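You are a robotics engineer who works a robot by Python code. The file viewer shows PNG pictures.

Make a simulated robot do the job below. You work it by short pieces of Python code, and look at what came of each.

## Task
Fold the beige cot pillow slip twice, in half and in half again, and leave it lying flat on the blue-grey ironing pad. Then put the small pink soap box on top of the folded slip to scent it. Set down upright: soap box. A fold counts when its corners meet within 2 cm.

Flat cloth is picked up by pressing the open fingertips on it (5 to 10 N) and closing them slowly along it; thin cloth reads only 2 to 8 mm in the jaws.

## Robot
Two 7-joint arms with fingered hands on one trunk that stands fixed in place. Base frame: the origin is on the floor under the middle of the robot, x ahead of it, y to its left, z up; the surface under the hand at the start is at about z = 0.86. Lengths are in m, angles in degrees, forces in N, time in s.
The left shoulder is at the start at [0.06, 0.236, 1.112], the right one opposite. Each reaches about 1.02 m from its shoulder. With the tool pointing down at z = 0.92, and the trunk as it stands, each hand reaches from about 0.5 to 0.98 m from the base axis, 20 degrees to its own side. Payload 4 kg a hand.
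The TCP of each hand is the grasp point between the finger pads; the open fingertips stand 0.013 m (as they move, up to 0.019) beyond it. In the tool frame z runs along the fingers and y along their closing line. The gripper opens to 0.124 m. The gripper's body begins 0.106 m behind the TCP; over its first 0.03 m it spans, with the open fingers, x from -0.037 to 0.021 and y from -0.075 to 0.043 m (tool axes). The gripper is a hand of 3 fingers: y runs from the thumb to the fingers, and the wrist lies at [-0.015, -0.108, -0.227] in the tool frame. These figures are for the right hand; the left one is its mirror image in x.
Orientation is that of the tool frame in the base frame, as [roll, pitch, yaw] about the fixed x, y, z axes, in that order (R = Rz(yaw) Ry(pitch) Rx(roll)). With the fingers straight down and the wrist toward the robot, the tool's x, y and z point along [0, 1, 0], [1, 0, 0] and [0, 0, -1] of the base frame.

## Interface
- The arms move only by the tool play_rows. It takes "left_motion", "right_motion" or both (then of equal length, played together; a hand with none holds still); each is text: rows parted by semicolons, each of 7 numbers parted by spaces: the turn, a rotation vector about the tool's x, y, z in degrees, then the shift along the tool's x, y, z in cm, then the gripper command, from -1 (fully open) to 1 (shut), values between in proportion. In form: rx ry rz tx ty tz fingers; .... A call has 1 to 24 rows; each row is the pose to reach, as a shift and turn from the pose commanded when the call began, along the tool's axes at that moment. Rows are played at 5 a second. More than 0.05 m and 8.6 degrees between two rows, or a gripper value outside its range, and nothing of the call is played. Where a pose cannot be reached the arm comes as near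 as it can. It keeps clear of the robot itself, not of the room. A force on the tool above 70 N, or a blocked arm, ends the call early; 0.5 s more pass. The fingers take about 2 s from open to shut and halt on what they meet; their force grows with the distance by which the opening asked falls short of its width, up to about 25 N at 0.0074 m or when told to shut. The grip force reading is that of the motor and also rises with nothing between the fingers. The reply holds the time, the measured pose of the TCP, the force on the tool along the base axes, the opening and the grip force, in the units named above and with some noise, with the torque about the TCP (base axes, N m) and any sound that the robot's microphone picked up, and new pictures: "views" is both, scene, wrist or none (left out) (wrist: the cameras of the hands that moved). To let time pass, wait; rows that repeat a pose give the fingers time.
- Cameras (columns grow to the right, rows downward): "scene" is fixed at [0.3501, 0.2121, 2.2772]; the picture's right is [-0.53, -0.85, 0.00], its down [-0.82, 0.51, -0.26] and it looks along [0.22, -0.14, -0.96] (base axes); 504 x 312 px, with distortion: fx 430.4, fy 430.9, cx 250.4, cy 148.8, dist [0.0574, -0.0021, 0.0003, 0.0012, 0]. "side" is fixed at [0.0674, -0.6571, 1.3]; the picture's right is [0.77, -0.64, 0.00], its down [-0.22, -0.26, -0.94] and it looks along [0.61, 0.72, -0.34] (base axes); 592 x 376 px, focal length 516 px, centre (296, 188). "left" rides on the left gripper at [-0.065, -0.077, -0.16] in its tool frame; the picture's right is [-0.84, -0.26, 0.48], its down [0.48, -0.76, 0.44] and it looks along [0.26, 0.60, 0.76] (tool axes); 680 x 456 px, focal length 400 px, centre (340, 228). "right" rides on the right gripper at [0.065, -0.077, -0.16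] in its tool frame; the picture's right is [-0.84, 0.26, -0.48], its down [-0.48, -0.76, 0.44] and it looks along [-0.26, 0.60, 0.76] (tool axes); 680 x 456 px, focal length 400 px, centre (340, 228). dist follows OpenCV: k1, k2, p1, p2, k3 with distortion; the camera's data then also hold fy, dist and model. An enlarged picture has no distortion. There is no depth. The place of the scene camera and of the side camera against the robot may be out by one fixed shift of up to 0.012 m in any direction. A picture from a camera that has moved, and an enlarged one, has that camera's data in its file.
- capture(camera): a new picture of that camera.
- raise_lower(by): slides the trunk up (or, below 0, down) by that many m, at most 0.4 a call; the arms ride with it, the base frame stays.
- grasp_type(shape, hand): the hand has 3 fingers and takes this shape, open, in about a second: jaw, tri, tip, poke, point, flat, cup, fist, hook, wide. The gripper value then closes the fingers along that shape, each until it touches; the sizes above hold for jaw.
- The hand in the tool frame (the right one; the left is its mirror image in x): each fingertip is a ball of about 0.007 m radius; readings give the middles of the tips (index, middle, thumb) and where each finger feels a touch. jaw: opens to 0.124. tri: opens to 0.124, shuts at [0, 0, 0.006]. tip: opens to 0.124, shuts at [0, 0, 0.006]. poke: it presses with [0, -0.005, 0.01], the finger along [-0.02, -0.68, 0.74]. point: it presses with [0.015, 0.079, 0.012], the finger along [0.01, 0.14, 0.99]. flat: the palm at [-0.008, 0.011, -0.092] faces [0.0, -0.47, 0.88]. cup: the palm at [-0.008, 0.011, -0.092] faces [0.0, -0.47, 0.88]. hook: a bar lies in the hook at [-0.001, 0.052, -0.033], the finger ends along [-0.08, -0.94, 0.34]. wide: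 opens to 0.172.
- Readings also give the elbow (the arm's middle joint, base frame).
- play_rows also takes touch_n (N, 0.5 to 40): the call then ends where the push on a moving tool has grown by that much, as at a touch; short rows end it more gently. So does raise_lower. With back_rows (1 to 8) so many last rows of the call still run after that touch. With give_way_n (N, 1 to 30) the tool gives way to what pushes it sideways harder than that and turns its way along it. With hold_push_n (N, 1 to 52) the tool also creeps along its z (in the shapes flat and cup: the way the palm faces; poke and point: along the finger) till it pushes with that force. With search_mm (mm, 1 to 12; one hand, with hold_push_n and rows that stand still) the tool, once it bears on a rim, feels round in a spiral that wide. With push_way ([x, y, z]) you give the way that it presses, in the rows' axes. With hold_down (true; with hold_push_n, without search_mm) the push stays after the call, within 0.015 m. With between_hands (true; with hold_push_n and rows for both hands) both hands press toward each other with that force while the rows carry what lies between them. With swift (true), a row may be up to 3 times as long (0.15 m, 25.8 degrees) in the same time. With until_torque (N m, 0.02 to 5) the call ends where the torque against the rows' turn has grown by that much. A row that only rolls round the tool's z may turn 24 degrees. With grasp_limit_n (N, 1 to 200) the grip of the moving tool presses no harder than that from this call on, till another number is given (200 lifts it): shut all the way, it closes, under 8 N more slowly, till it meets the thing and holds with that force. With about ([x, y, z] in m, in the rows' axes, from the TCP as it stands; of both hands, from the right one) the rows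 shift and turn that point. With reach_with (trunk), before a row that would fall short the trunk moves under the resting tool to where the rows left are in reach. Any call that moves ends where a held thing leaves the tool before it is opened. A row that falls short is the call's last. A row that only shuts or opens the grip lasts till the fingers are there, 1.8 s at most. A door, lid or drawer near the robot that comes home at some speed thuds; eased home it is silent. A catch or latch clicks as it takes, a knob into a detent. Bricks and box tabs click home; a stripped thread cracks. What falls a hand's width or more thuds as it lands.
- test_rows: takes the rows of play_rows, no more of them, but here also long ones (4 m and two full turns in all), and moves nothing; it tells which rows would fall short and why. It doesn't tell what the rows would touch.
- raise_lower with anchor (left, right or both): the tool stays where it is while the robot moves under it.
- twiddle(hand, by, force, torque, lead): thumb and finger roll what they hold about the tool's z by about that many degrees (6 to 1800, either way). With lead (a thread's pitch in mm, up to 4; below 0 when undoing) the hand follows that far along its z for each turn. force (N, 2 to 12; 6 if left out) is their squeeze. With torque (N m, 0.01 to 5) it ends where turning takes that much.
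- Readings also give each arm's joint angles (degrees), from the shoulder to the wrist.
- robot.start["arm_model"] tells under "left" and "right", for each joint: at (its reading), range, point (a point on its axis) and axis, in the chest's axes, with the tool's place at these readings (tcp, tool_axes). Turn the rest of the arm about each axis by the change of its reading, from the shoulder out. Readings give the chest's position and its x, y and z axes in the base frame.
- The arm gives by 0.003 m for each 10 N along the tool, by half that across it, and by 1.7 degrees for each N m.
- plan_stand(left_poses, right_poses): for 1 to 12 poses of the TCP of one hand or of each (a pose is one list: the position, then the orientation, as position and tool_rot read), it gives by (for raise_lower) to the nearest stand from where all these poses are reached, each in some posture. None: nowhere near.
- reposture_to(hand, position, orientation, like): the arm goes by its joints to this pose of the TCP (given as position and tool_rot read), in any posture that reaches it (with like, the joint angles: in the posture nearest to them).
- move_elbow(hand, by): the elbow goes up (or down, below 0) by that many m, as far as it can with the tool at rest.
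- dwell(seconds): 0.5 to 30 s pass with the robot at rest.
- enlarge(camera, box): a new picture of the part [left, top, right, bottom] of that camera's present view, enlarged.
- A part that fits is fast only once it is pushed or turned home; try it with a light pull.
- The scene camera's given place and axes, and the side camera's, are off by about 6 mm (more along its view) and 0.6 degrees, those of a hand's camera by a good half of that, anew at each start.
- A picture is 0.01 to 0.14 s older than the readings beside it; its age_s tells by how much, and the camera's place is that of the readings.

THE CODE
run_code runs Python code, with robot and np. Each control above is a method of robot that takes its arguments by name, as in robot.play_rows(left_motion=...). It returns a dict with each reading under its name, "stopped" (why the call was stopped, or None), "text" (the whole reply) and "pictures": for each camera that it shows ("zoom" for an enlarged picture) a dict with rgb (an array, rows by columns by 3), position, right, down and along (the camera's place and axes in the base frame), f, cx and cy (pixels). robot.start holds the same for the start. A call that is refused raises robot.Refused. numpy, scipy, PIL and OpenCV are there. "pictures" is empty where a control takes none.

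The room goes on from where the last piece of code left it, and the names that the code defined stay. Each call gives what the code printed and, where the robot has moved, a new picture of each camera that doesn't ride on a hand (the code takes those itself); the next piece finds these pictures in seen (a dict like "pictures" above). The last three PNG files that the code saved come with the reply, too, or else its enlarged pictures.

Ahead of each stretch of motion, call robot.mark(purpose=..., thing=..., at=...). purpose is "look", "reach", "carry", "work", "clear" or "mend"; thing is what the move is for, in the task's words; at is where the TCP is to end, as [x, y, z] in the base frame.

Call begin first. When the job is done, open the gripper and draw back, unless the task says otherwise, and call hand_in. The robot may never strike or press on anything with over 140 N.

Request:
begin()

```text
The code runs in /workdir/runs/start0.
time_s: 0.0
left_position: [0.5163, 0.2754, 1.14]
left_tool_rot: [-179.9, 0.0, 89.9]
left_contact_force: [-0.3, -0.6, -0.9]
left_torque: [0.01, 0.01, -0.02]
left_width: 0.1236
left_grasp_force: 0.0
left_shape: jaw
left_fingertips: [[-0.0083, 0.0687, 0.0056], [0.0084, 0.069, 0.0048], [0.0003, -0.0684, 0.0023]]
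left_joint angles: [3.3, -5.3, 8.7, 123.4, -38.9, 30.4, 27.3]
left_elbow: [0.0602, 0.3679, 1.4898]
right_position: [0.6687, -0.1925, 1.1502]
right_tool_rot: [-179.8, 0.1, 90.0]
right_contact_force: [0.7, -0.9, 1.2]
right_torque: [-0.02, 0.04, -0.01]
right_width: 0.1238
right_grasp_force: 0.1
right_shape: jaw
right_fingertips: [[0.0084, 0.0687, 0.0051], [-0.009, 0.0686, 0.0055], [-0.0003, -0.0692, 0.0021]]
right_joint angles: [-18.8, 18.0, -7.1, 97.9, -38.6, 35.7, 32.1]
right_elbow: [0.2136, -0.3206, 1.4733]
trunk travel left (down, up): [-0.475, 0.115]
chest position: [0.0015, 0.0001, 1.1122]
chest axes: [[1.0, -0.0004, -0.0015], [0.0004, 1.0, -0.0002], [0.0015, 0.0002, 1.0]]
at 0 s; pictures: scene, side
```

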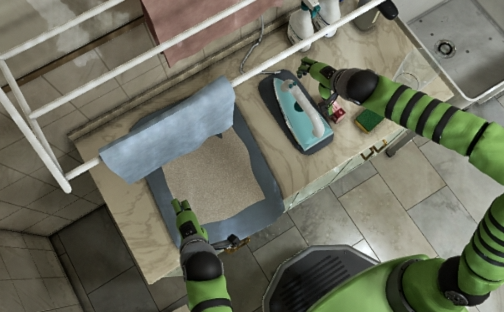

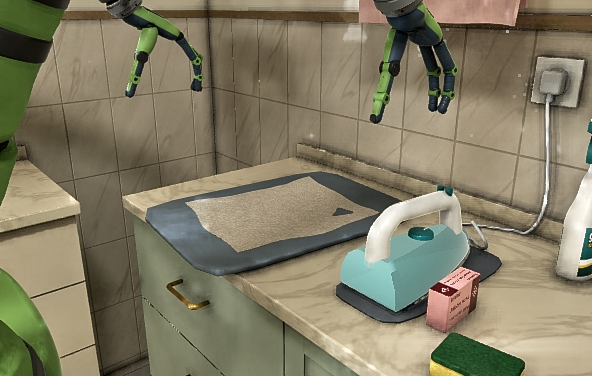

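```python
from PIL import Image
import cv2, json
print(robot.start.keys())
for k,v in robot.start['pictures'].items():
    print(k,{a:b for a,b in v.items() if a!='rgb'})
print(robot.start['arm_model'])
def save(p,n,s=1):
    im=Image.fromarray(np.asarray(p['rgb']).astype(np.uint8))
    if s!=1: im=im.resize((int(im.width*s),int(im.height*s)),Image.LANCZOS)
    im.save(n)
L0=robot.capture(camera='left'); R0=robot.capture(camera='right')
print(L0['text'])
save(L0['pictures']['left'],'l0.png',1.5); save(R0['pictures']['right'],'r0.png',1.5)
z=robot.enlarge(camera='scene',box=[120,60,320,260])
print({a:b for a,b in z['pictures']['zoom'].items() if a!='rgb'}, z['pictures']['zoom']['rgb'].shape)
save(z['pictures']['zoom'],'z0.png')
```

```text
dict_keys(['stopped', 'text', 'time_s', 'left_position', 'left_tool_rot', 'left_contact_force', 'left_torque', 'left_width', 'left_grasp_force', 'left_shape', 'left_fingertips', 'left_joint angles', 'left_elbow', 'right_position', 'right_tool_rot', 'right_contact_force', 'right_torque', 'right_width', 'right_grasp_force', 'right_shape', 'right_fingertips', 'right_joint angles', 'right_elbow', 'trunk travel left (down, up)', 'chest position', 'chest axes', 'pictures', 'arm_model'])
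scene {'position': array([0.3501, 0.2121, 2.2772]), 'right': array([-0.5322, -0.8466,  0.    ]), 'down': array([-0.8165,  0.5132, -0.2644]), 'along': array([ 0.2238, -0.1407, -0.9644]), 'f': 430.4, 'cx': 250.4, 'cy': 148.8, 'fy': 430.9, 'dist': array([ 0.0574, -0.0021,  0.0003,  0.0012,  0.    ]), 'model': 'radial', 'age_s': 0.05}
right {'position': array([ 0.5915, -0.1298,  1.3085]), 'right': array([ 0.2548, -0.8374,  0.4836]), 'down': array([-0.761 , -0.4822, -0.4339]), 'along': array([ 0.5966, -0.2574, -0.7602]), 'f': 399.7, 'cx': 340.0, 'cy': 228.0, 'age_s': 0.04}
left {'position': array([0.4409, 0.2105, 1.3   ]), 'right': array([-0.2575, -0.8382, -0.4809]), 'down': array([-0.7612,  0.4825, -0.4335]), 'along': array([ 0.5954,  0.2544, -0.7622]), 'f': 399.7, 'cx': 340.0, 'cy': 228.0, 'age_s': 0.04}
side {'position': array([ 0.0674, -0.6571,  1.3   ]), 'right': array([ 0.7656, -0.6433,  0.    ]), 'down': array([-0.2173, -0.2586, -0.9412]), 'along': array([ 0.6055,  0.7206, -0.3378]), 'f': 516.5, 'cx': 296.0, 'cy': 188.0, 'age_s': 0.059}
{'left': {'at': [3.33, -5.25, 8.67, 123.36, -38.86, 30.4, 27.26], 'range': [[-129.0, 129.0], [-84.0, 118.0], [-147.0, 147.0], [2.0, 147.0], [-164.0, 164.0], [-115.0, 115.0], [-172.0, 172.0]], 'point': [[0.0586, 0.1764, -0.1612], [0.0583, 0.2354, 0.0004], [0.0473, 0.2755, 0.1122], [0.0604, 0.3668, 0.3777], [0.1832, 0.349, 0.3615], [0.4052, 0.2904, 0.2563], [0.4475, 0.2904, 0.2005]], 'axis': [[-0.0014, 0.3427, 0.9395], [-0.0577, 0.9379, -0.3422], [0.0928, -0.3363, -0.9372], [0.0929, 0.9401, -0.3281], [-0.8791, 0.2322, 0.4164], [0.3657, 0.8887, 0.2765], [-0.6034, 0.0002, 0.7974]], 'slides': [False, False, False, False, False, False, False], 'tcp': [0.5133, 0.2753, 0.0298], 'tool_axes': [[0.0005, 1.0, 0.0001], [1.0, -0.0005, 0.002], [0.002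, 0.0001, -1.0]]}, 'right': {'at': [-18.83, 18.04, -7.14, 97.9, -38.58, 35.75, 32.09], 'range': [[-129.0, 129.0], [-84.0, 118.0], [-147.0, 147.0], [2.0, 147.0], [-164.0, 164.0], [-115.0, 115.0], [-172.0, 172.0]], 'point': [[0.0586, -0.1768, -0.1613], [0.0583, -0.2358, 0.0003], [0.0931, -0.2635, 0.111], [0.211, -0.3172, 0.3605], [0.3325, -0.2878, 0.3539], [0.5559, -0.2095, 0.2659], [0.5981, -0.2095, 0.2101]], 'axis': [[0.0014, 0.3431, -0.9393], [-0.3232, 0.889, 0.3243], [0.2917, -0.2324, 0.9279], [-0.2089, 0.9312, 0.2989], [0.8845, 0.3102, -0.3484], [-0.4234, 0.8474, -0.3203], [0.6034, 0.0001, -0.7974]], 'slides': [False, False, False, False, False, False, False], 'tcp': [0.6639, -0.1943, 0.0394], 'tool_axes': [[0.0003, 1.0, 0.0003], [1.0, -0.0003, 0.002], [0.002, 0.0003, -1.0]]}}
taken
{'position': array([0.3501, 0.2121, 2.2772]), 'right': array([-0.5322, -0.8466,  0.    ]), 'down': array([-0.8165,  0.5132, -0.2644]), 'along': array([ 0.2238, -0.1407, -0.9644]), 'f': 675.5, 'cx': 299.3, 'cy': 138.8, 'age_s': 0.05} (313, 504, 3)
at 0 s; pictures: l0.png, r0.png, z0.png
```

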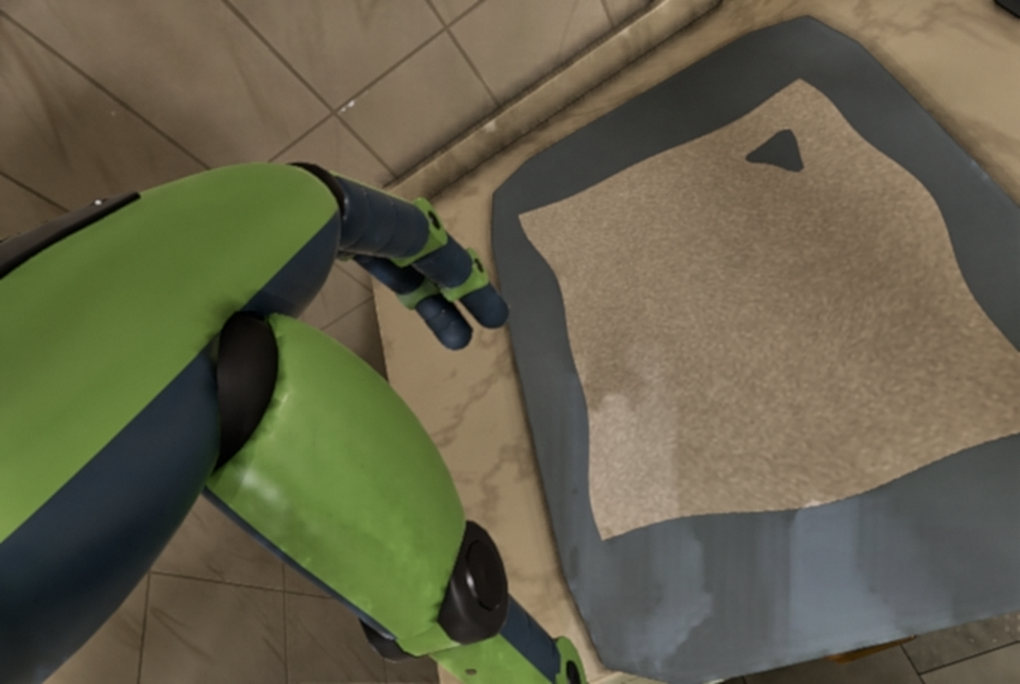

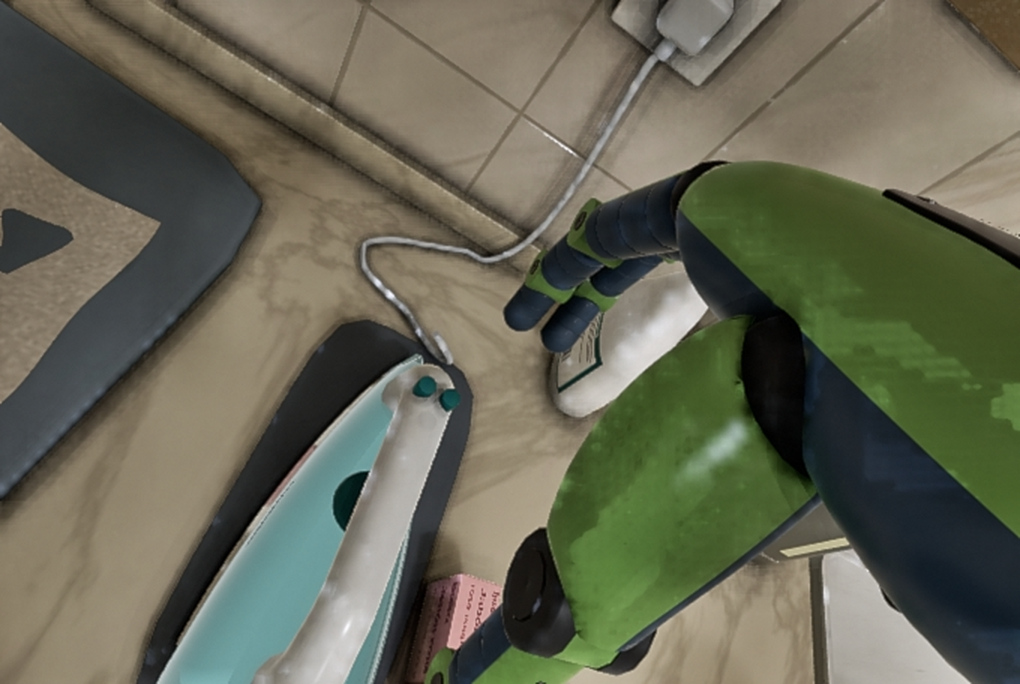

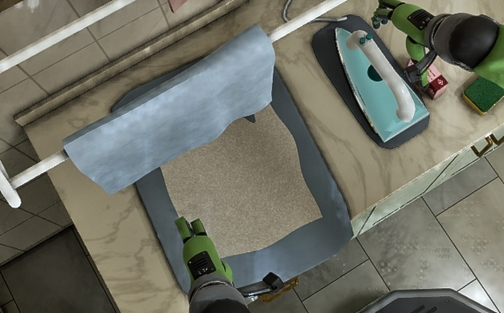

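```python
def cam(p): return {a:b for a,b in p.items()}
def ray(p,u,v):
    f=p['f']; fy=p.get('fy',f)
    x=(u-p['cx'])/f; y=(v-p['cy'])/fy
    if 'dist' in p and p['dist'] is not None:
        K=np.array([[f,0,p['cx']],[0,fy,p['cy']],[0,0,1.]])
        x,y=cv2.undistortPoints(np.array([[[u,v]]],float),K,np.array(p['dist']))[0,0]
    d=np.array(p['along'])+x*np.array(p['right'])+y*np.array(p['down'])
    return np.array(p['position']),d/np.linalg.norm(d)
def onz(p,u,v,z):
    o,d=ray(p,u,v); return o+d*(z-o[2])/d[2]
def proj(p,P):
    P=np.asarray(P,float); q=P-np.array(p['position'])
    zz=q@np.array(p['along']); x=q@np.array(p['right'])/zz; y=q@np.array(p['down'])/zz
    if 'dist' in p and p['dist'] is not None:
        k1,k2,p1,p2,k3=p['dist']; r2=x*x+y*y; k=1+k1*r2+k2*r2*r2+k3*r2**3
        x,y=x*k+2*p1*x*y+p2*(r2+2*x*x), y*k+p1*(r2+2*y*y)+2*p2*x*y
    return np.stack([p['cx']+p['f']*x,p['cy']+p.get('fy',p['f'])*y],-1)
def tri(*obs):
    A=np.zeros((3,3));b=np.zeros(3);rs=[]
    for p,u,v in obs:
        o,d=ray(p,u,v);M=np.eye(3)-np.outer(d,d);A+=M;b+=M@o;rs.append((o,M))
    X=np.linalg.solve(A,b)
    return X,[round(float(np.linalg.norm(M@(X-o))),4) for o,M in rs]
def ortho(p,z,xr=(0.4,0.95),yr=(-0.15,0.45),s=1600,grid=True):
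    xs=xr[1]-np.arange(int((xr[1]-xr[0])*s))/s; ys=yr[1]-np.arange(int((yr[1]-yr[0])*s))/s
    X,Y=np.meshgrid(xs,ys,indexing='ij')
    uv=proj(p,np.stack([X,Y,np.full_like(X,z)],-1)).astype(np.float32)
    im=cv2.remap(np.ascontiguousarray(p['rgb']).astype(np.uint8),uv[...,0],uv[...,1],cv2.INTER_CUBIC)
    if grid:
        ov=im.copy()
        for x in np.arange(np.ceil(xr[0]*20)/20,xr[1],0.05):
            r=int(round((xr[1]-x)*s)); cv2.line(ov,(0,r),(im.shape[1],r),(255,255,0),1); cv2.putText(im,'%.2f'%x,(2,r-2),0,0.45,(255,255,0),1);cv2.putText(ov,'%.2f'%x,(2,r-2),0,0.45,(255,255,0),1)
        for y in np.arange(np.ceil(yr[0]*20)/20,yr[1],0.05):
            c=int(round((yr[1]-y)*s)); cv2.line(ov,(c,0),(c,im.shape[0]),(255,255,0),1); cv2.putText(im,'%.2f'%y,(c+2,12),0,0.45,(255,255,0),1);cv2.putText(ov,'%.2f'%y,(c+2,12),0,0.45,(255,255,0),1)
        im=cv2.addWeighted(im,0.7,ov,0.3,0)
    return im
zs=robot.enlarge(camera='side',box=[130,150,420,290])['pictures']['zoom']; save(zs,'zs.png',2)
zb=robot.enlarge(camera='side',box=[400,255,520,345])['pictures']['zoom']; save(zb,'zb.png',2)
zc=robot.enlarge(camera='scene',box=[150,120,280,240])['pictures']['zoom']; save(zc,'zc.png',2)
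print(zs['rgb'].shape,zb['rgb'].shape,zc['rgb'].shape)
```

```text
(376, 592, 3) (376, 592, 3) (313, 504, 3)
at 0 s; pictures: zs.png, zb.png, zc.png
```

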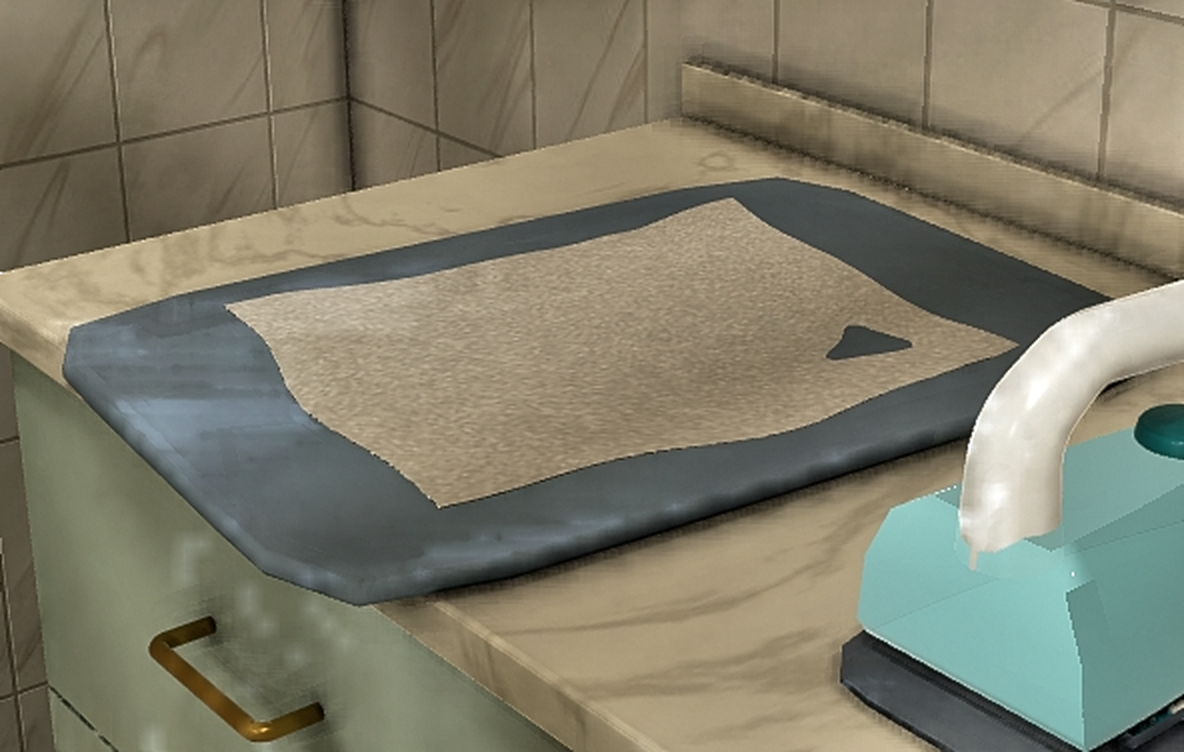

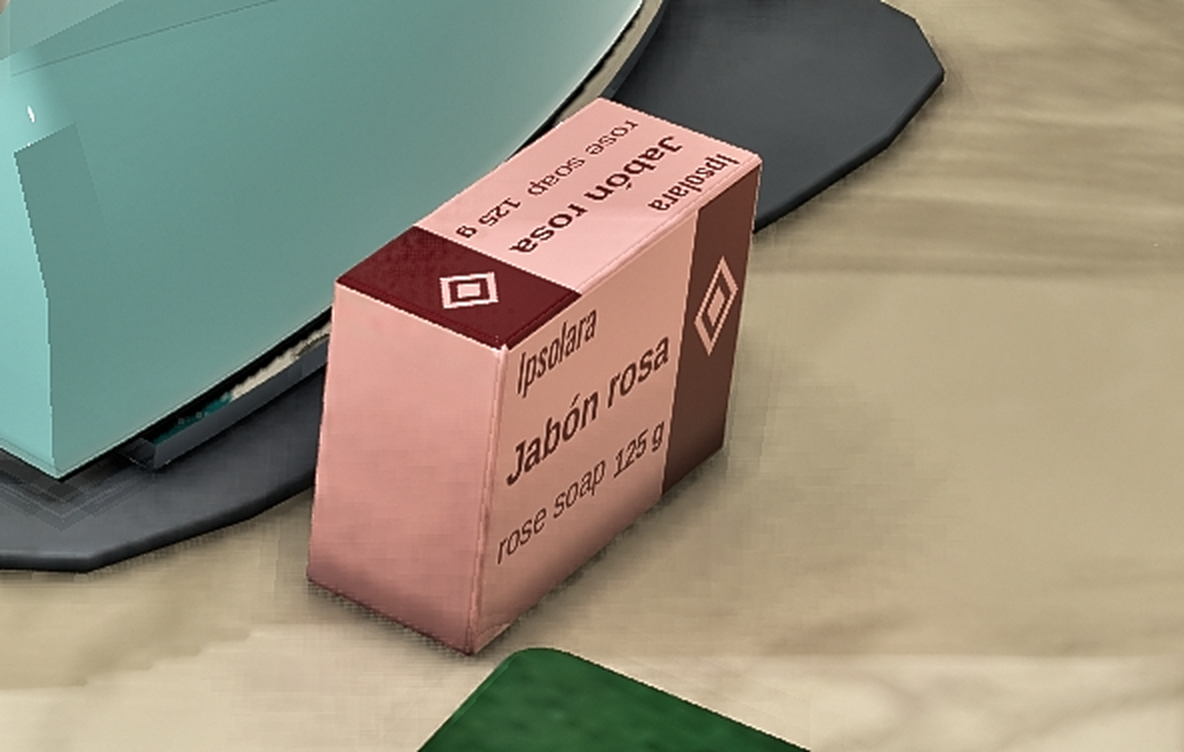

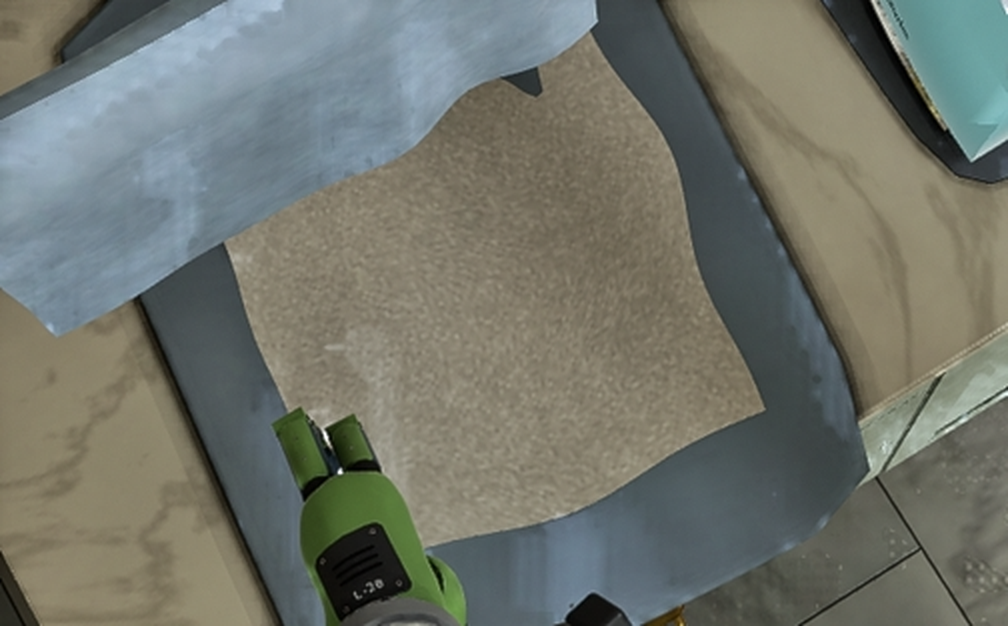

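```python
l0=L0['pictures']['left']; r0=R0['pictures']['right']
def h(u,v,s): return ((u+0.5)/s-0.5,(v+0.5)/s-0.5)
print('far-left',tri((l0,*h(518,215,1.5)),(zs,*h(733,197,2))))
print('far-right',tri((l0,*h(801,79,1.5)),(zs,*h(1019,345,2)),(r0,*h(160,223,1.5))))
print('near-left',tri((l0,*h(603,540,1.5)),(zs,*h(225,305,2))))
print('near-right',tri((zc,*h(765,409,2)),(zs,*h(440,507,2))))
print('tri tip',tri((l0,*h(802,170,1.5)),(zs,*h(826,358,2)),(zc,*h(538,96,2))))
Image.fromarray(ortho(l0,0.868)).save('o1.png')
Image.fromarray(ortho(zs,0.868)).save('o2.png')
Image.fromarray(ortho(robot.start['pictures']['scene'],0.868,xr=(0.3,1.1),yr=(-0.6,0.6),s=1000)).save('o3.png')
```

```text
far-left (array([0.91623156, 0.29932206, 0.87402344]), [0.0005, 0.0005])
far-right (array([0.86622655, 0.01780187, 0.87401748]), [0.0004, 0.0026, 0.0027])
near-left (array([0.57274948, 0.33313192, 0.87655464]), [0.0002, 0.0002])
near-right (array([0.51553048, 0.05232308, 0.87777997]), [0.0089, 0.0089])
tri tip (array([0.76802153, 0.06813994, 0.87759901]), [0.0055, 0.0065, 0.0099])
at 0 s; pictures: o1.png, o2.png, o3.png
```

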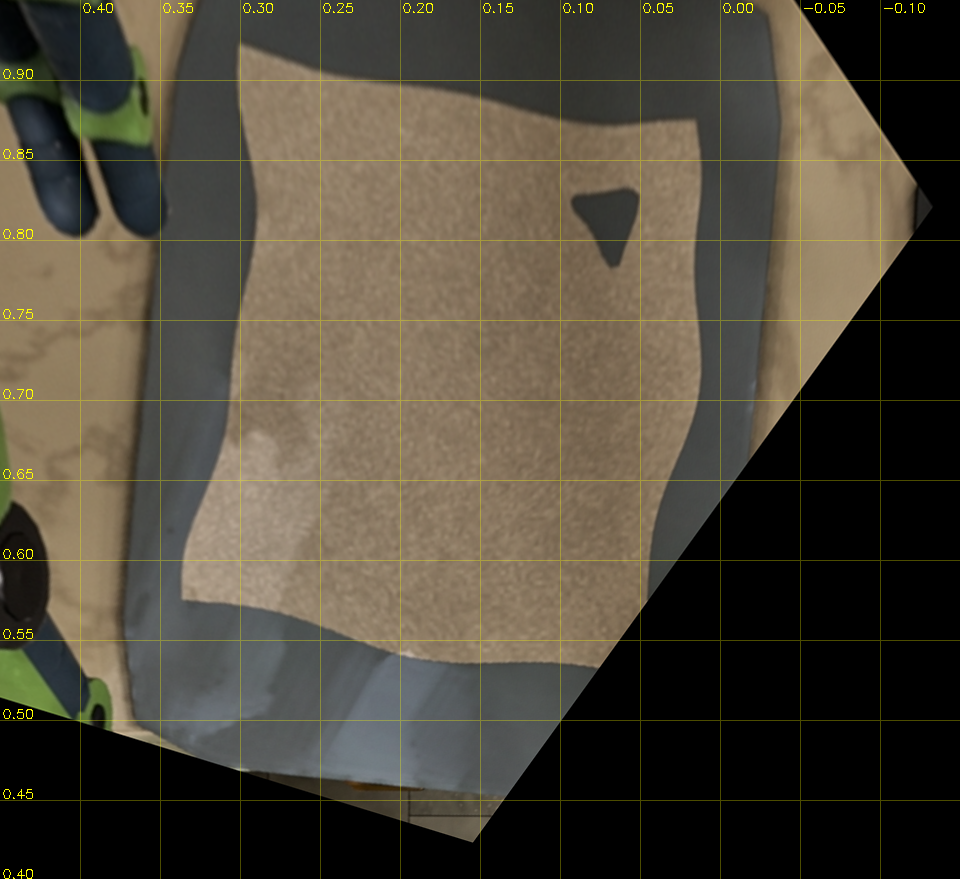

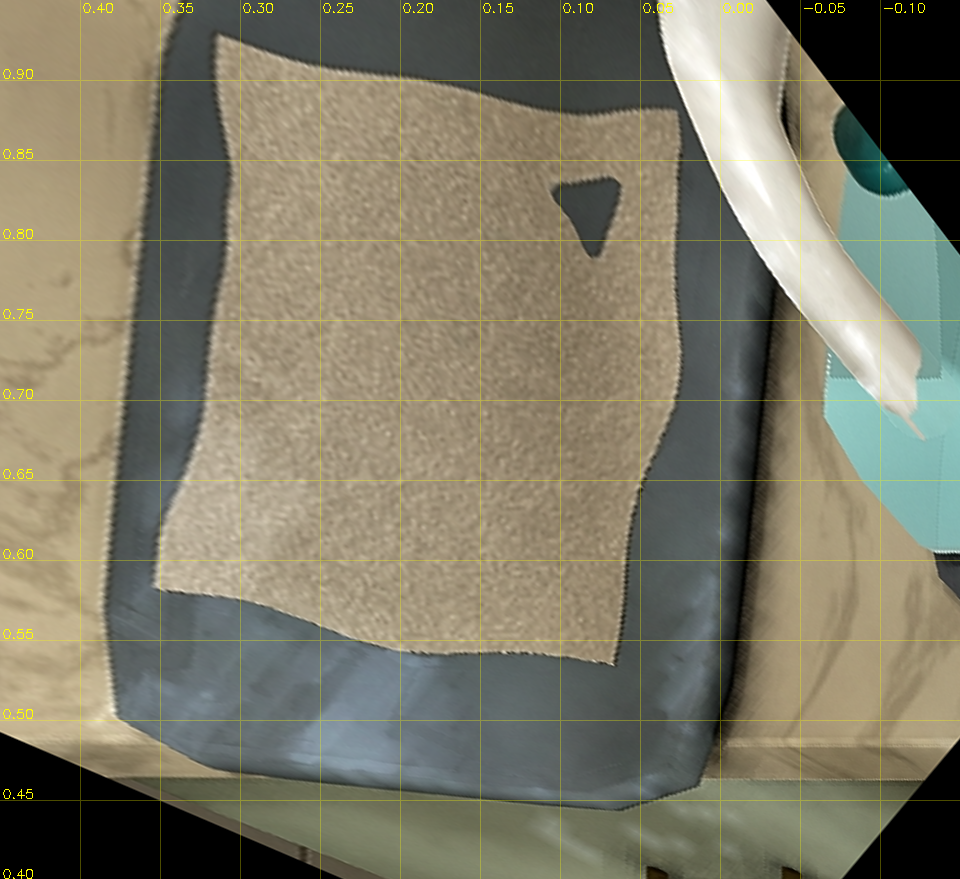

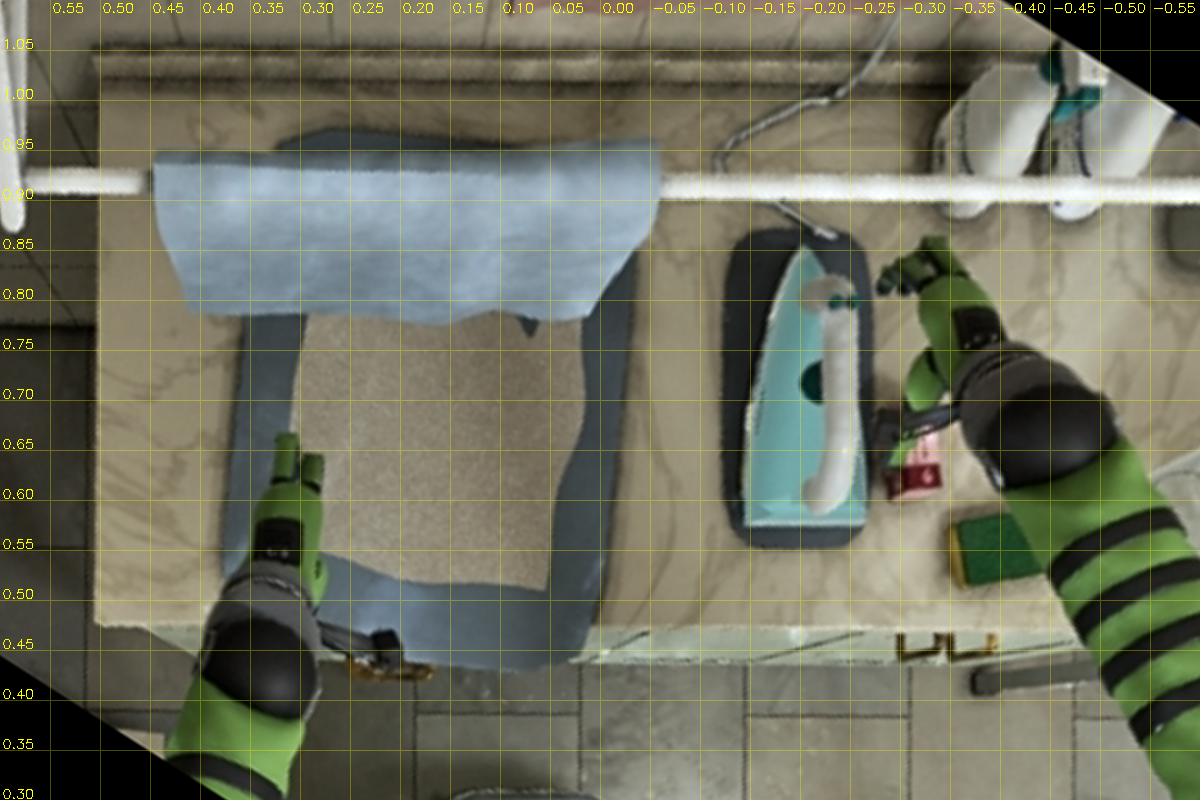

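```python
a=robot.enlarge(camera='left',box=[470,40,620,140])['pictures']['zoom']; save(a,'a.png',1.5)
b=robot.enlarge(camera='left',box=[330,120,480,380])['pictures']['zoom']; save(b,'b.png',1.5)
c=robot.enlarge(camera='side',box=[296,0,592,188])['pictures']['zoom']; save(c,'c.png',1.5)
sc=robot.start['pictures']['scene']; sd=robot.start['pictures']['side']
print(tri((sd,360,23),(sc,170,66)))
for z in [1.5,1.6,1.7,1.8,1.9]:
    print(z,onz(sc,260,68,z).round(3),onz(sc,200,26,z).round(3),onz(sc,50,32,z).round(3), onz(sc,170,160,z).round(3))
```

```text
(array([0.88759666, 0.11873865, 1.25877179]), [0.0039, 0.0039])
1.5 [ 0.66  -0.005  1.5  ] [0.802 0.048 1.5  ] [0.947 0.309 1.5  ] [0.592 0.237 1.5  ]
1.6 [0.62  0.023 1.6  ] [0.744 0.069 1.6  ] [0.87  0.296 1.6  ] [0.561 0.233 1.6  ]
1.7 [0.58  0.051 1.7  ] [0.686 0.09  1.7  ] [0.793 0.284 1.7  ] [0.53 0.23 1.7 ]
1.8 [0.54  0.079 1.8  ] [0.628 0.111 1.8  ] [0.717 0.271 1.8  ] [0.498 0.227 1.8  ]
1.9 [0.5   0.107 1.9  ] [0.57  0.133 1.9  ] [0.64  0.259 1.9  ] [0.467 0.224 1.9  ]
at 0 s; pictures: a.png, b.png, c.png
```

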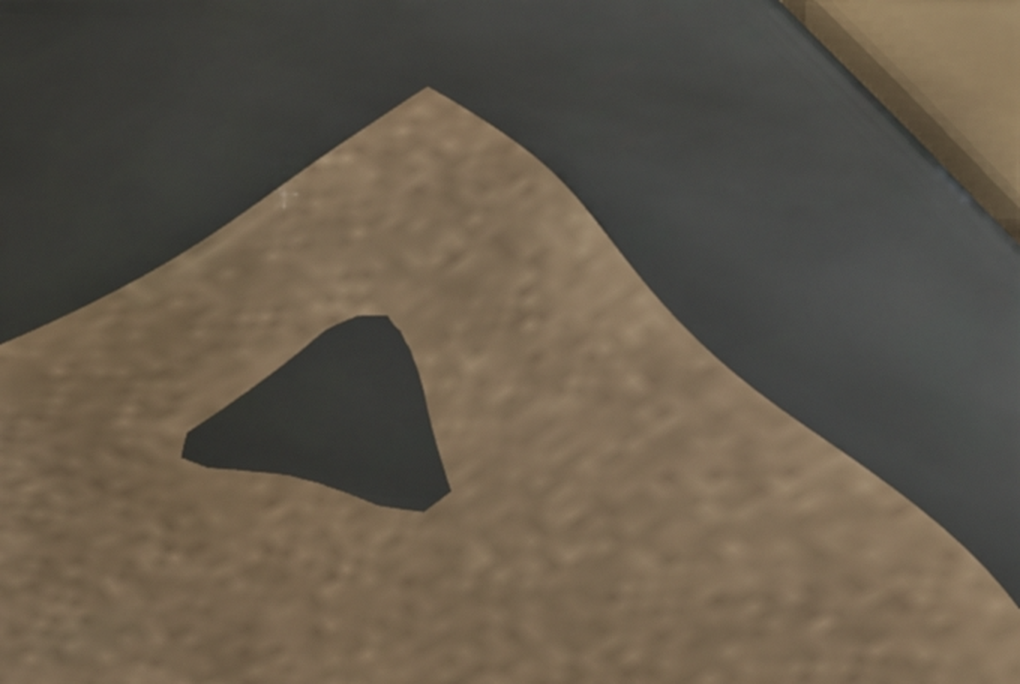

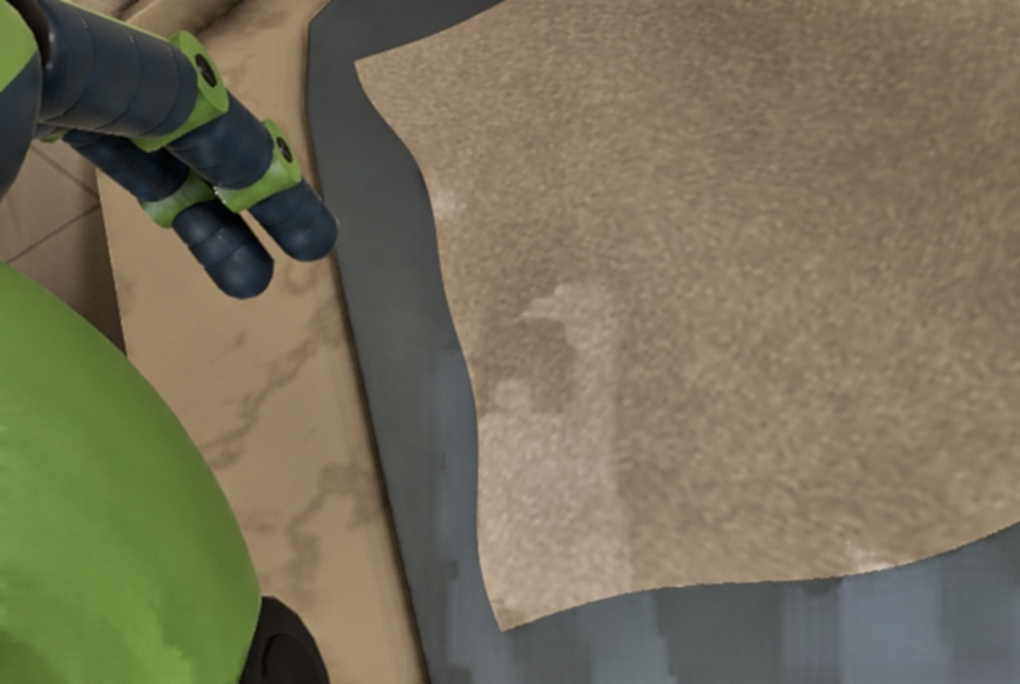

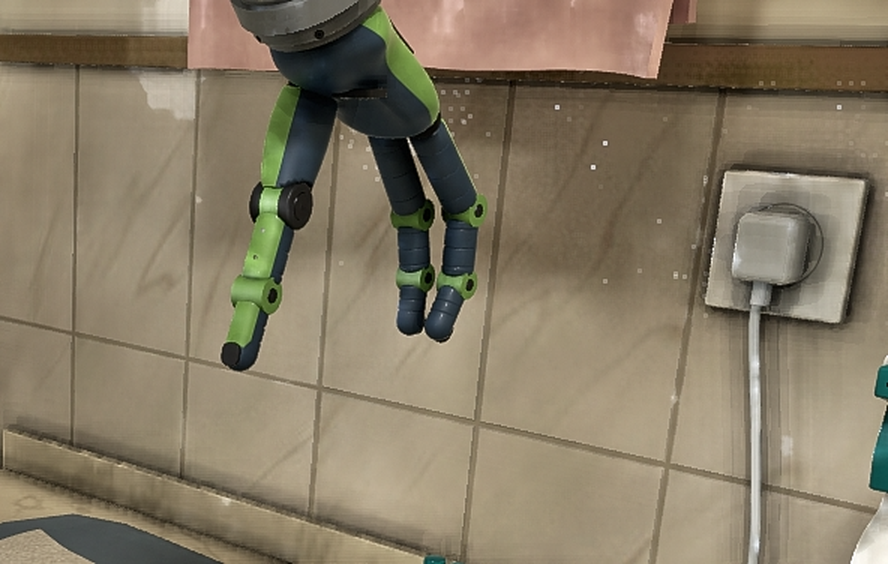

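```python
from scipy.spatial.transform import Rotation as Rot, Slerp
R_DOWN=np.array([[0,1,0],[1,0,0],[0,0,-1.]]).T
def Rz(a): return Rot.from_euler('z',a,degrees=True).as_matrix()
def Rax(ax,a): ax=np.asarray(ax,float); return Rot.from_rotvec(ax/np.linalg.norm(ax)*np.radians(a)).as_matrix()
def RH(yaw,pitch=0,roll=0):
    # pitch>0: fingers point forward (toward tool y), wrist goes back and down; roll>0: fingers point to the hand's left
    return Rz(yaw)@Rax([1,0,0],roll)@Rax([0,1,0],-pitch)@R_DOWN
def meas(r,hd): return np.array(r[hd+'_position'],float), Rot.from_euler('xyz',r[hd+'_tool_rot'],degrees=True).as_matrix()
CMD={hd:meas(robot.start,hd) for hd in('left','right')}
def gcmd(w): return float(np.clip(1-2*w/0.124,-1,1))
def rows(hd,poses):
    p0,R0_=CMD[hd]; out=[]
    for p,R,g in poses:
        rv=np.degrees(Rot.from_matrix(R0_.T@R).as_rotvec()); t=R0_.T@(np.asarray(p)-p0)*100
        out.append(' '.join('%.3f'%x for x in [*rv,*t,g]))
    return '; '.join(out)
def steps(hd,poses):
    p0,R0_=CMD[hd]; m=[0,0]
    for p,R,g in poses:
        m=[max(m[0],np.linalg.norm(np.asarray(p)-p0)),max(m[1],np.degrees(Rot.from_matrix(R0_.T@R).magnitude()))]; p0,R0_=np.asarray(p),R
    return np.round(m,3)
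def bez(pts,t):
    pts=[np.asarray(p,float) for p in pts]
    while len(pts)>1: pts=[a*(1-t)+b*t for a,b in zip(pts[:-1],pts[1:])]
    return pts[0]
def ease(t): return 0.5*t+0.5*(3*t*t-2*t**3)
def curve(hd,ctrl,R1,g0,g1,n):
    p0,R0_=CMD[hd]; sl=Slerp([0,1],Rot.from_matrix([R0_,R1]))
    return [(bez([p0]+list(ctrl),ease(i/n)),sl(ease(i/n)).as_matrix(),g0+(g1-g0)*min(1,1.3*i/n)) for i in range(1,n+1)]
def show(r):
    print('t',r.get('time_s'),'stopped',r['stopped'])
    for hd in('left','right'):
        if hd+'_position' in r:
            print(hd,*[f"{k}={np.round(r[hd+'_'+k],4).tolist()}" for k in('position','tool_rot','contact_force','torque','width','grasp_force','elbow','joint angles','fingertips')])
    ex={k:v for k,v in r.items() if k not in robot.start and k!='pictures'}
    if ex: print(ex)
LOG=[]
def play(L=None,R=None,resync=False,**kw):
    global last
    a={}
    if L: a['left_motion']=rows('left',L)
    if R: a['right_motion']=rows('right',R)
    r=robot.play_rows(**a,**kw); last=r; LOG.append(r)
    for hd,P in(('left',L),('right',R)):
        if P:
            CMD[hd]=meas(r,hd) if (resync or r['stopped']) else (np.asarray(P[-1][0],float),P[-1][1])
    show(r); return r
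def test(L=None,R=None):
    a={}
    if L: a['left_motion']=rows('left',L); print('L steps',steps('left',L))
    if R: a['right_motion']=rows('right',R); print('R steps',steps('right',R))
    print(robot.test_rows(**a)['text'])
G=gcmd(0.096)
PL=np.array([0.7365,0.272,0.93]); PR=np.array([0.700,0.050,0.93])
Lp=curve('left',[[0.70,0.272,1.05],PL],RH(-8),-1,G,12)
Rp=curve('right',[[0.695,0.04,1.12],PR],RH(-8),-1,G,12)
for p in Rp: print(p[0].round(3))
test(Lp,Rp)
# second fold, opposed hands
def pose(p,R): return [*map(float,p),*map(float,Rot.from_matrix(R).as_euler('xyz',degrees=True))]
for (xl,xr) in [(0.70,0.58),(0.58,0.70)]:
    print(robot.plan_stand(left_poses=[pose([xl,0.17,0.89],RH(-98)),pose([xl,0.17,1.0],RH(-98))],right_poses=[pose([xr,0.18,0.89],RH(82)),pose([xr,0.18,1.0],RH(82))])['text'])
```

```text
[ 0.671 -0.169  1.147]
[ 0.675 -0.14   1.141]
[ 0.679 -0.107  1.131]
[ 0.682 -0.074  1.118]
[ 0.686 -0.043  1.101]
[ 0.69  -0.016  1.08 ]
[0.693 0.007 1.056]
[0.695 0.025 1.029]
[0.697 0.037 1.001]
[0.698 0.044 0.973]
[0.699 0.048 0.949]
[0.7  0.05 0.93]
L steps [0.033 0.818]
R steps [0.036 0.829]
every row is in reach
left fingertips at the last pose, as now bent (base frame): [[0.803, 0.255, 0.926], [0.806, 0.272, 0.926], [0.668, 0.282, 0.929]]
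right fingertips at the last pose, as now bent (base frame): [[0.768, 0.047, 0.925], [0.765, 0.03, 0.925], [0.63, 0.058, 0.928]]
by: 0.0
by: 0.0
at 0 s; pictures: scene, side
```

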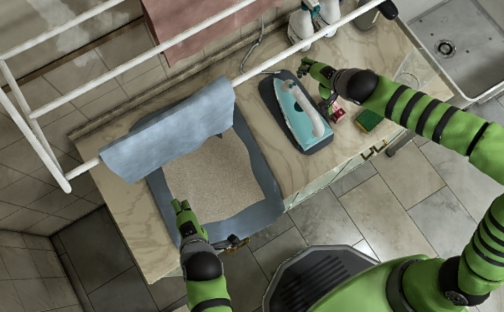

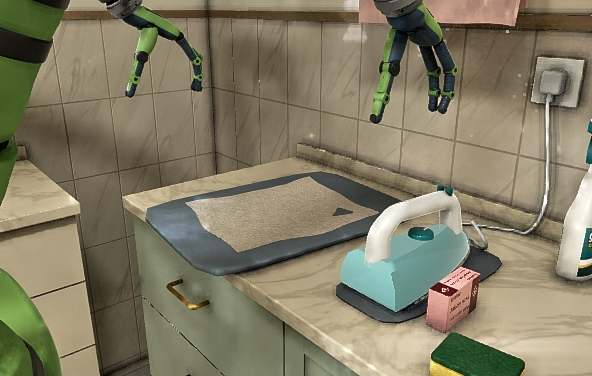

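```python
robot.mark(purpose='reach',thing='beige cot pillow slip',at=[0.7365,0.272,0.888])
r=play(Lp,Rp)
l1=robot.capture(camera='left')['pictures']['left']; r1=robot.capture(camera='right')['pictures']['right']
H1=r
save(l1,'l1.png',1.5); save(r1,'r1.png',1.5)
print(r['text'])
```

```text
t 4.0 stopped None
left position=[0.7353, 0.2711, 0.931] tool_rot=[-179.8, 0.1, 82.1] contact_force=[0.6, -0.4, -0.2] torque=[0.01, 0.0, -0.02] width=0.0961 grasp_force=0.2 elbow=[0.3322, 0.3636, 1.3762] joint angles=[6.6, 37.3, 3.0, 95.8, -49.9, 13.3, 26.1] fingertips=[[-0.0079, 0.0553, 0.005], [0.0097, 0.0546, 0.0059], [0.0, -0.0562, 0.0033]]
right position=[0.6989, 0.05, 0.9307] tool_rot=[-179.9, 0.0, 82.3] contact_force=[0.0, -0.3, 0.3] torque=[-0.02, -0.01, 0.02] width=0.0961 grasp_force=0.1 elbow=[0.3225, -0.0974, 1.3806] joint angles=[-42.3, 54.2, -21.0, 89.5, -54.1, 26.6, 80.7] fingertips=[[0.0077, 0.054, 0.0045], [-0.0082, 0.0556, 0.0053], [0.0005, -0.0557, 0.0037]]
{"left joints allow a turn about the tool's z of": [130.0, -160.0], "right joints allow a turn about the tool's z of": [100.0, -150.0]}
time_s: 4.0
left_position: [0.7353, 0.2711, 0.931]
left_tool_rot: [-179.8, 0.1, 82.1]
left_contact_force: [0.6, -0.4, -0.2]
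left_torque: [0.01, 0.0, -0.02]
left_width: 0.0961
left_grasp_force: 0.2
left_shape: jaw
left_fingertips: [[-0.0079, 0.0553, 0.005], [0.0097, 0.0546, 0.0059], [0.0, -0.0562, 0.0033]]
left_joint angles: [6.6, 37.3, 3.0, 95.8, -49.9, 13.3, 26.1]
left_elbow: [0.3322, 0.3636, 1.3762]
right_position: [0.6989, 0.05, 0.9307]
right_tool_rot: [-179.9, 0.0, 82.3]
right_contact_force: [0.0, -0.3, 0.3]
right_torque: [-0.02, -0.01, 0.02]
right_width: 0.0961
right_grasp_force: 0.1
right_shape: jaw
right_fingertips: [[0.0077, 0.054, 0.0045], [-0.0082, 0.0556, 0.0053], [0.0005, -0.0557, 0.0037]]
right_joint angles: [-42.3, 54.2, -21.0, 89.5, -54.1, 26.6, 80.7]
right_elbow: [0.3225, -0.0974, 1.3806]
left joints allow a turn about the tool's z of: [130.0, -160.0]
right joints allow a turn about the tool's z of: [100.0, -150.0]
trunk travel left (down, up): [-0.475, 0.115]
chest position: [0.0025, 0.0018, 1.1124]
chest axes: [[1.0, 0.0, -0.0026], [0.0, 1.0, -0.001], [0.0026, 0.001, 1.0]]
at 4 s; pictures: scene, side, l1.png, r1.png
```

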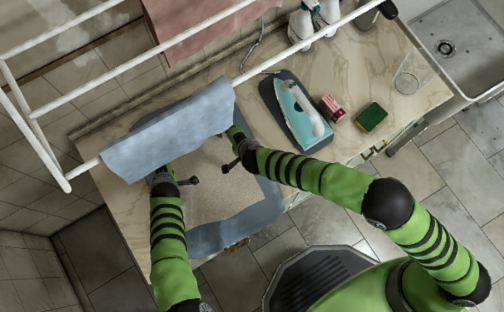

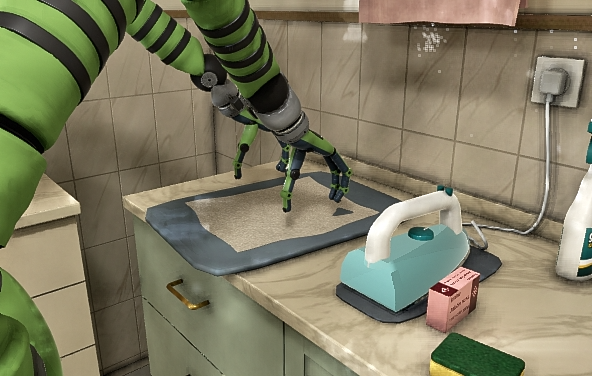

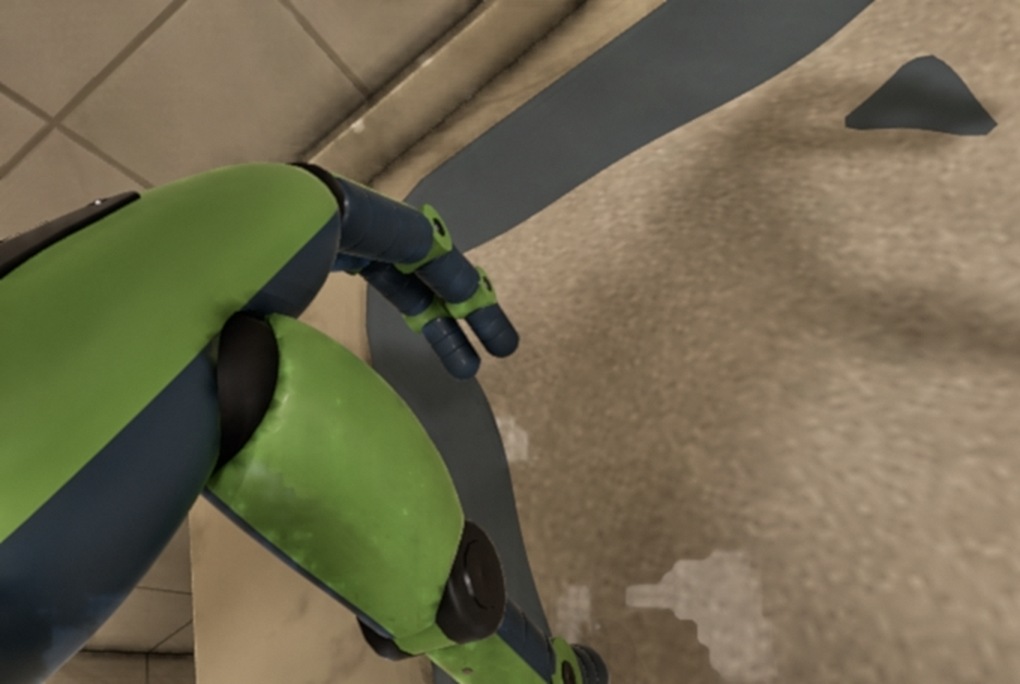

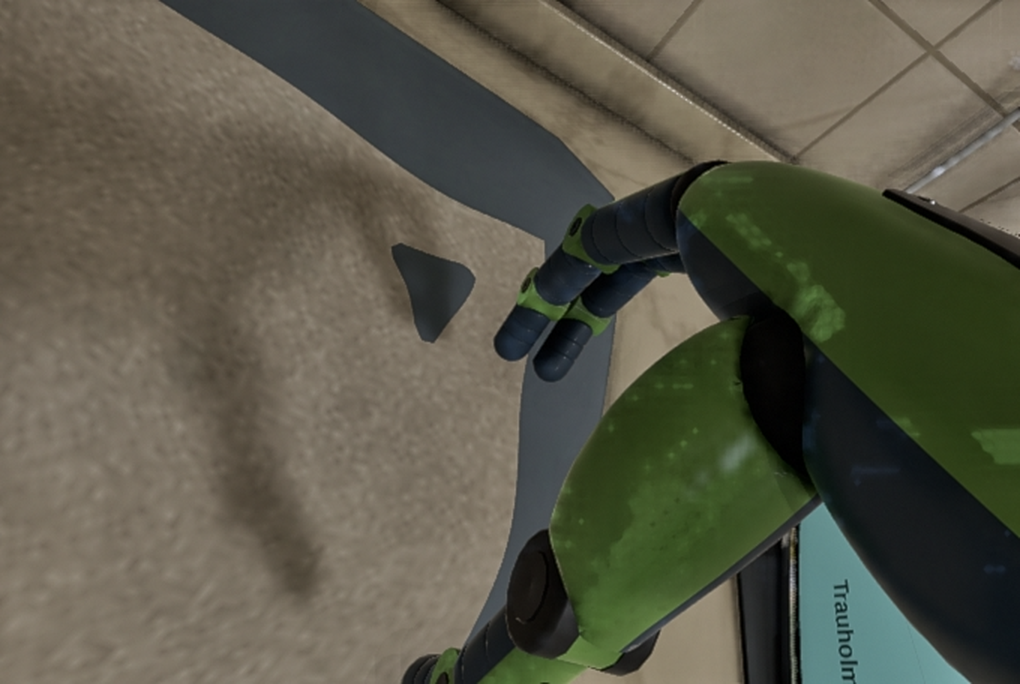

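```python
print('FR',tri((l0,*h(801,79,1.5)),(r0,*h(160,223,1.5)),(r1,*h(544,240,1.5))))
print('hole left tip',tri((l0,*h(747,158,1.5)),(l1,*h(846,123,1.5)),(r1,*h(395,245,1.5))))
print('hole near tip',tri((l0,*h(802,169,1.5)),(l1,*h(993,129,1.5)),(r1,*h(428,342,1.5))))
for z in(0.870,0.875):
    print(z,onz(l0,*h(801,79,1.5),z).round(4),onz(r0,*h(160,223,1.5),z).round(4),onz(r1,*h(544,240,1.5),z).round(4),onz(zs,*h(1019,345,2),z).round(4))
    print(onz(l0,*h(747,158,1.5),z).round(4),onz(l1,*h(846,123,1.5),z).round(4),onz(r1,*h(395,245,1.5),z).round(4))
for hd,p in(('left',l1),('right',r1)):
    P,R=meas(H1,hd); print(hd,(proj(p,P+np.array(H1[hd+'_fingertips'])@R.T)*1.5).round(1))
zb2=robot.enlarge(camera='scene',box=[300,80,400,140])['pictures']['zoom']; save(zb2,'zb2.png',2)
zs1=robot.enlarge(camera='side',box=[170,130,400,265])['pictures']['zoom']; save(zs1,'zs1.png',2)
for hd in('left','right'):
    P,R=meas(H1,hd); print(hd,(proj(zs1,P+np.array(H1[hd+'_fingertips'])@R.T)*2).round(1))
o=[ortho(p,0.874,xr=(0.48,0.95),yr=(-0.03,0.37),s=1200) for p in(l0,l1,r1)]
Image.fromarray(np.hstack(o)).save('o1.png')
```

```text
FR (array([0.86362773, 0.01895212, 0.87487117]), [0.0016, 0.0004, 0.0012])
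hole left tip (array([0.82476729, 0.09211803, 0.8658158 ]), [0.0016, 0.0008, 0.0023])
hole near tip (array([0.7804446 , 0.06556555, 0.86768135]), [0.0023, 0.0009, 0.003])
0.87 [0.8707 0.0161 0.87  ] [0.8662 0.0204 0.87  ] [0.8671 0.0172 0.87  ] [0.8767 0.0233 0.87  ]
[0.823  0.0924 0.87  ] [0.8226 0.0944 0.87  ] [0.8183 0.0933 0.87  ]
0.875 [0.8657 0.0184 0.875 ] [0.8631 0.0187 0.875 ] [0.8618 0.0197 0.875 ] [0.8672 0.0154 0.875 ]
[0.8186 0.0938 0.875 ] [0.8187 0.0972 0.875 ] [0.8141 0.094  0.875 ]
left [[509.5 341.8]
 [471.5 367.3]
 [593.1 688.3]]
right [[513.  340.4]
 [549.  358.9]
 [428.8 681.9]]
left [[572.9 238.5]
 [552.3 230.8]
 [345.7 270.6]]
right [[825.9 377.3]
 [853.  390.6]
 [598.3 436.6]]
at 4 s; pictures: zb2.png, zs1.png, o1.png
```

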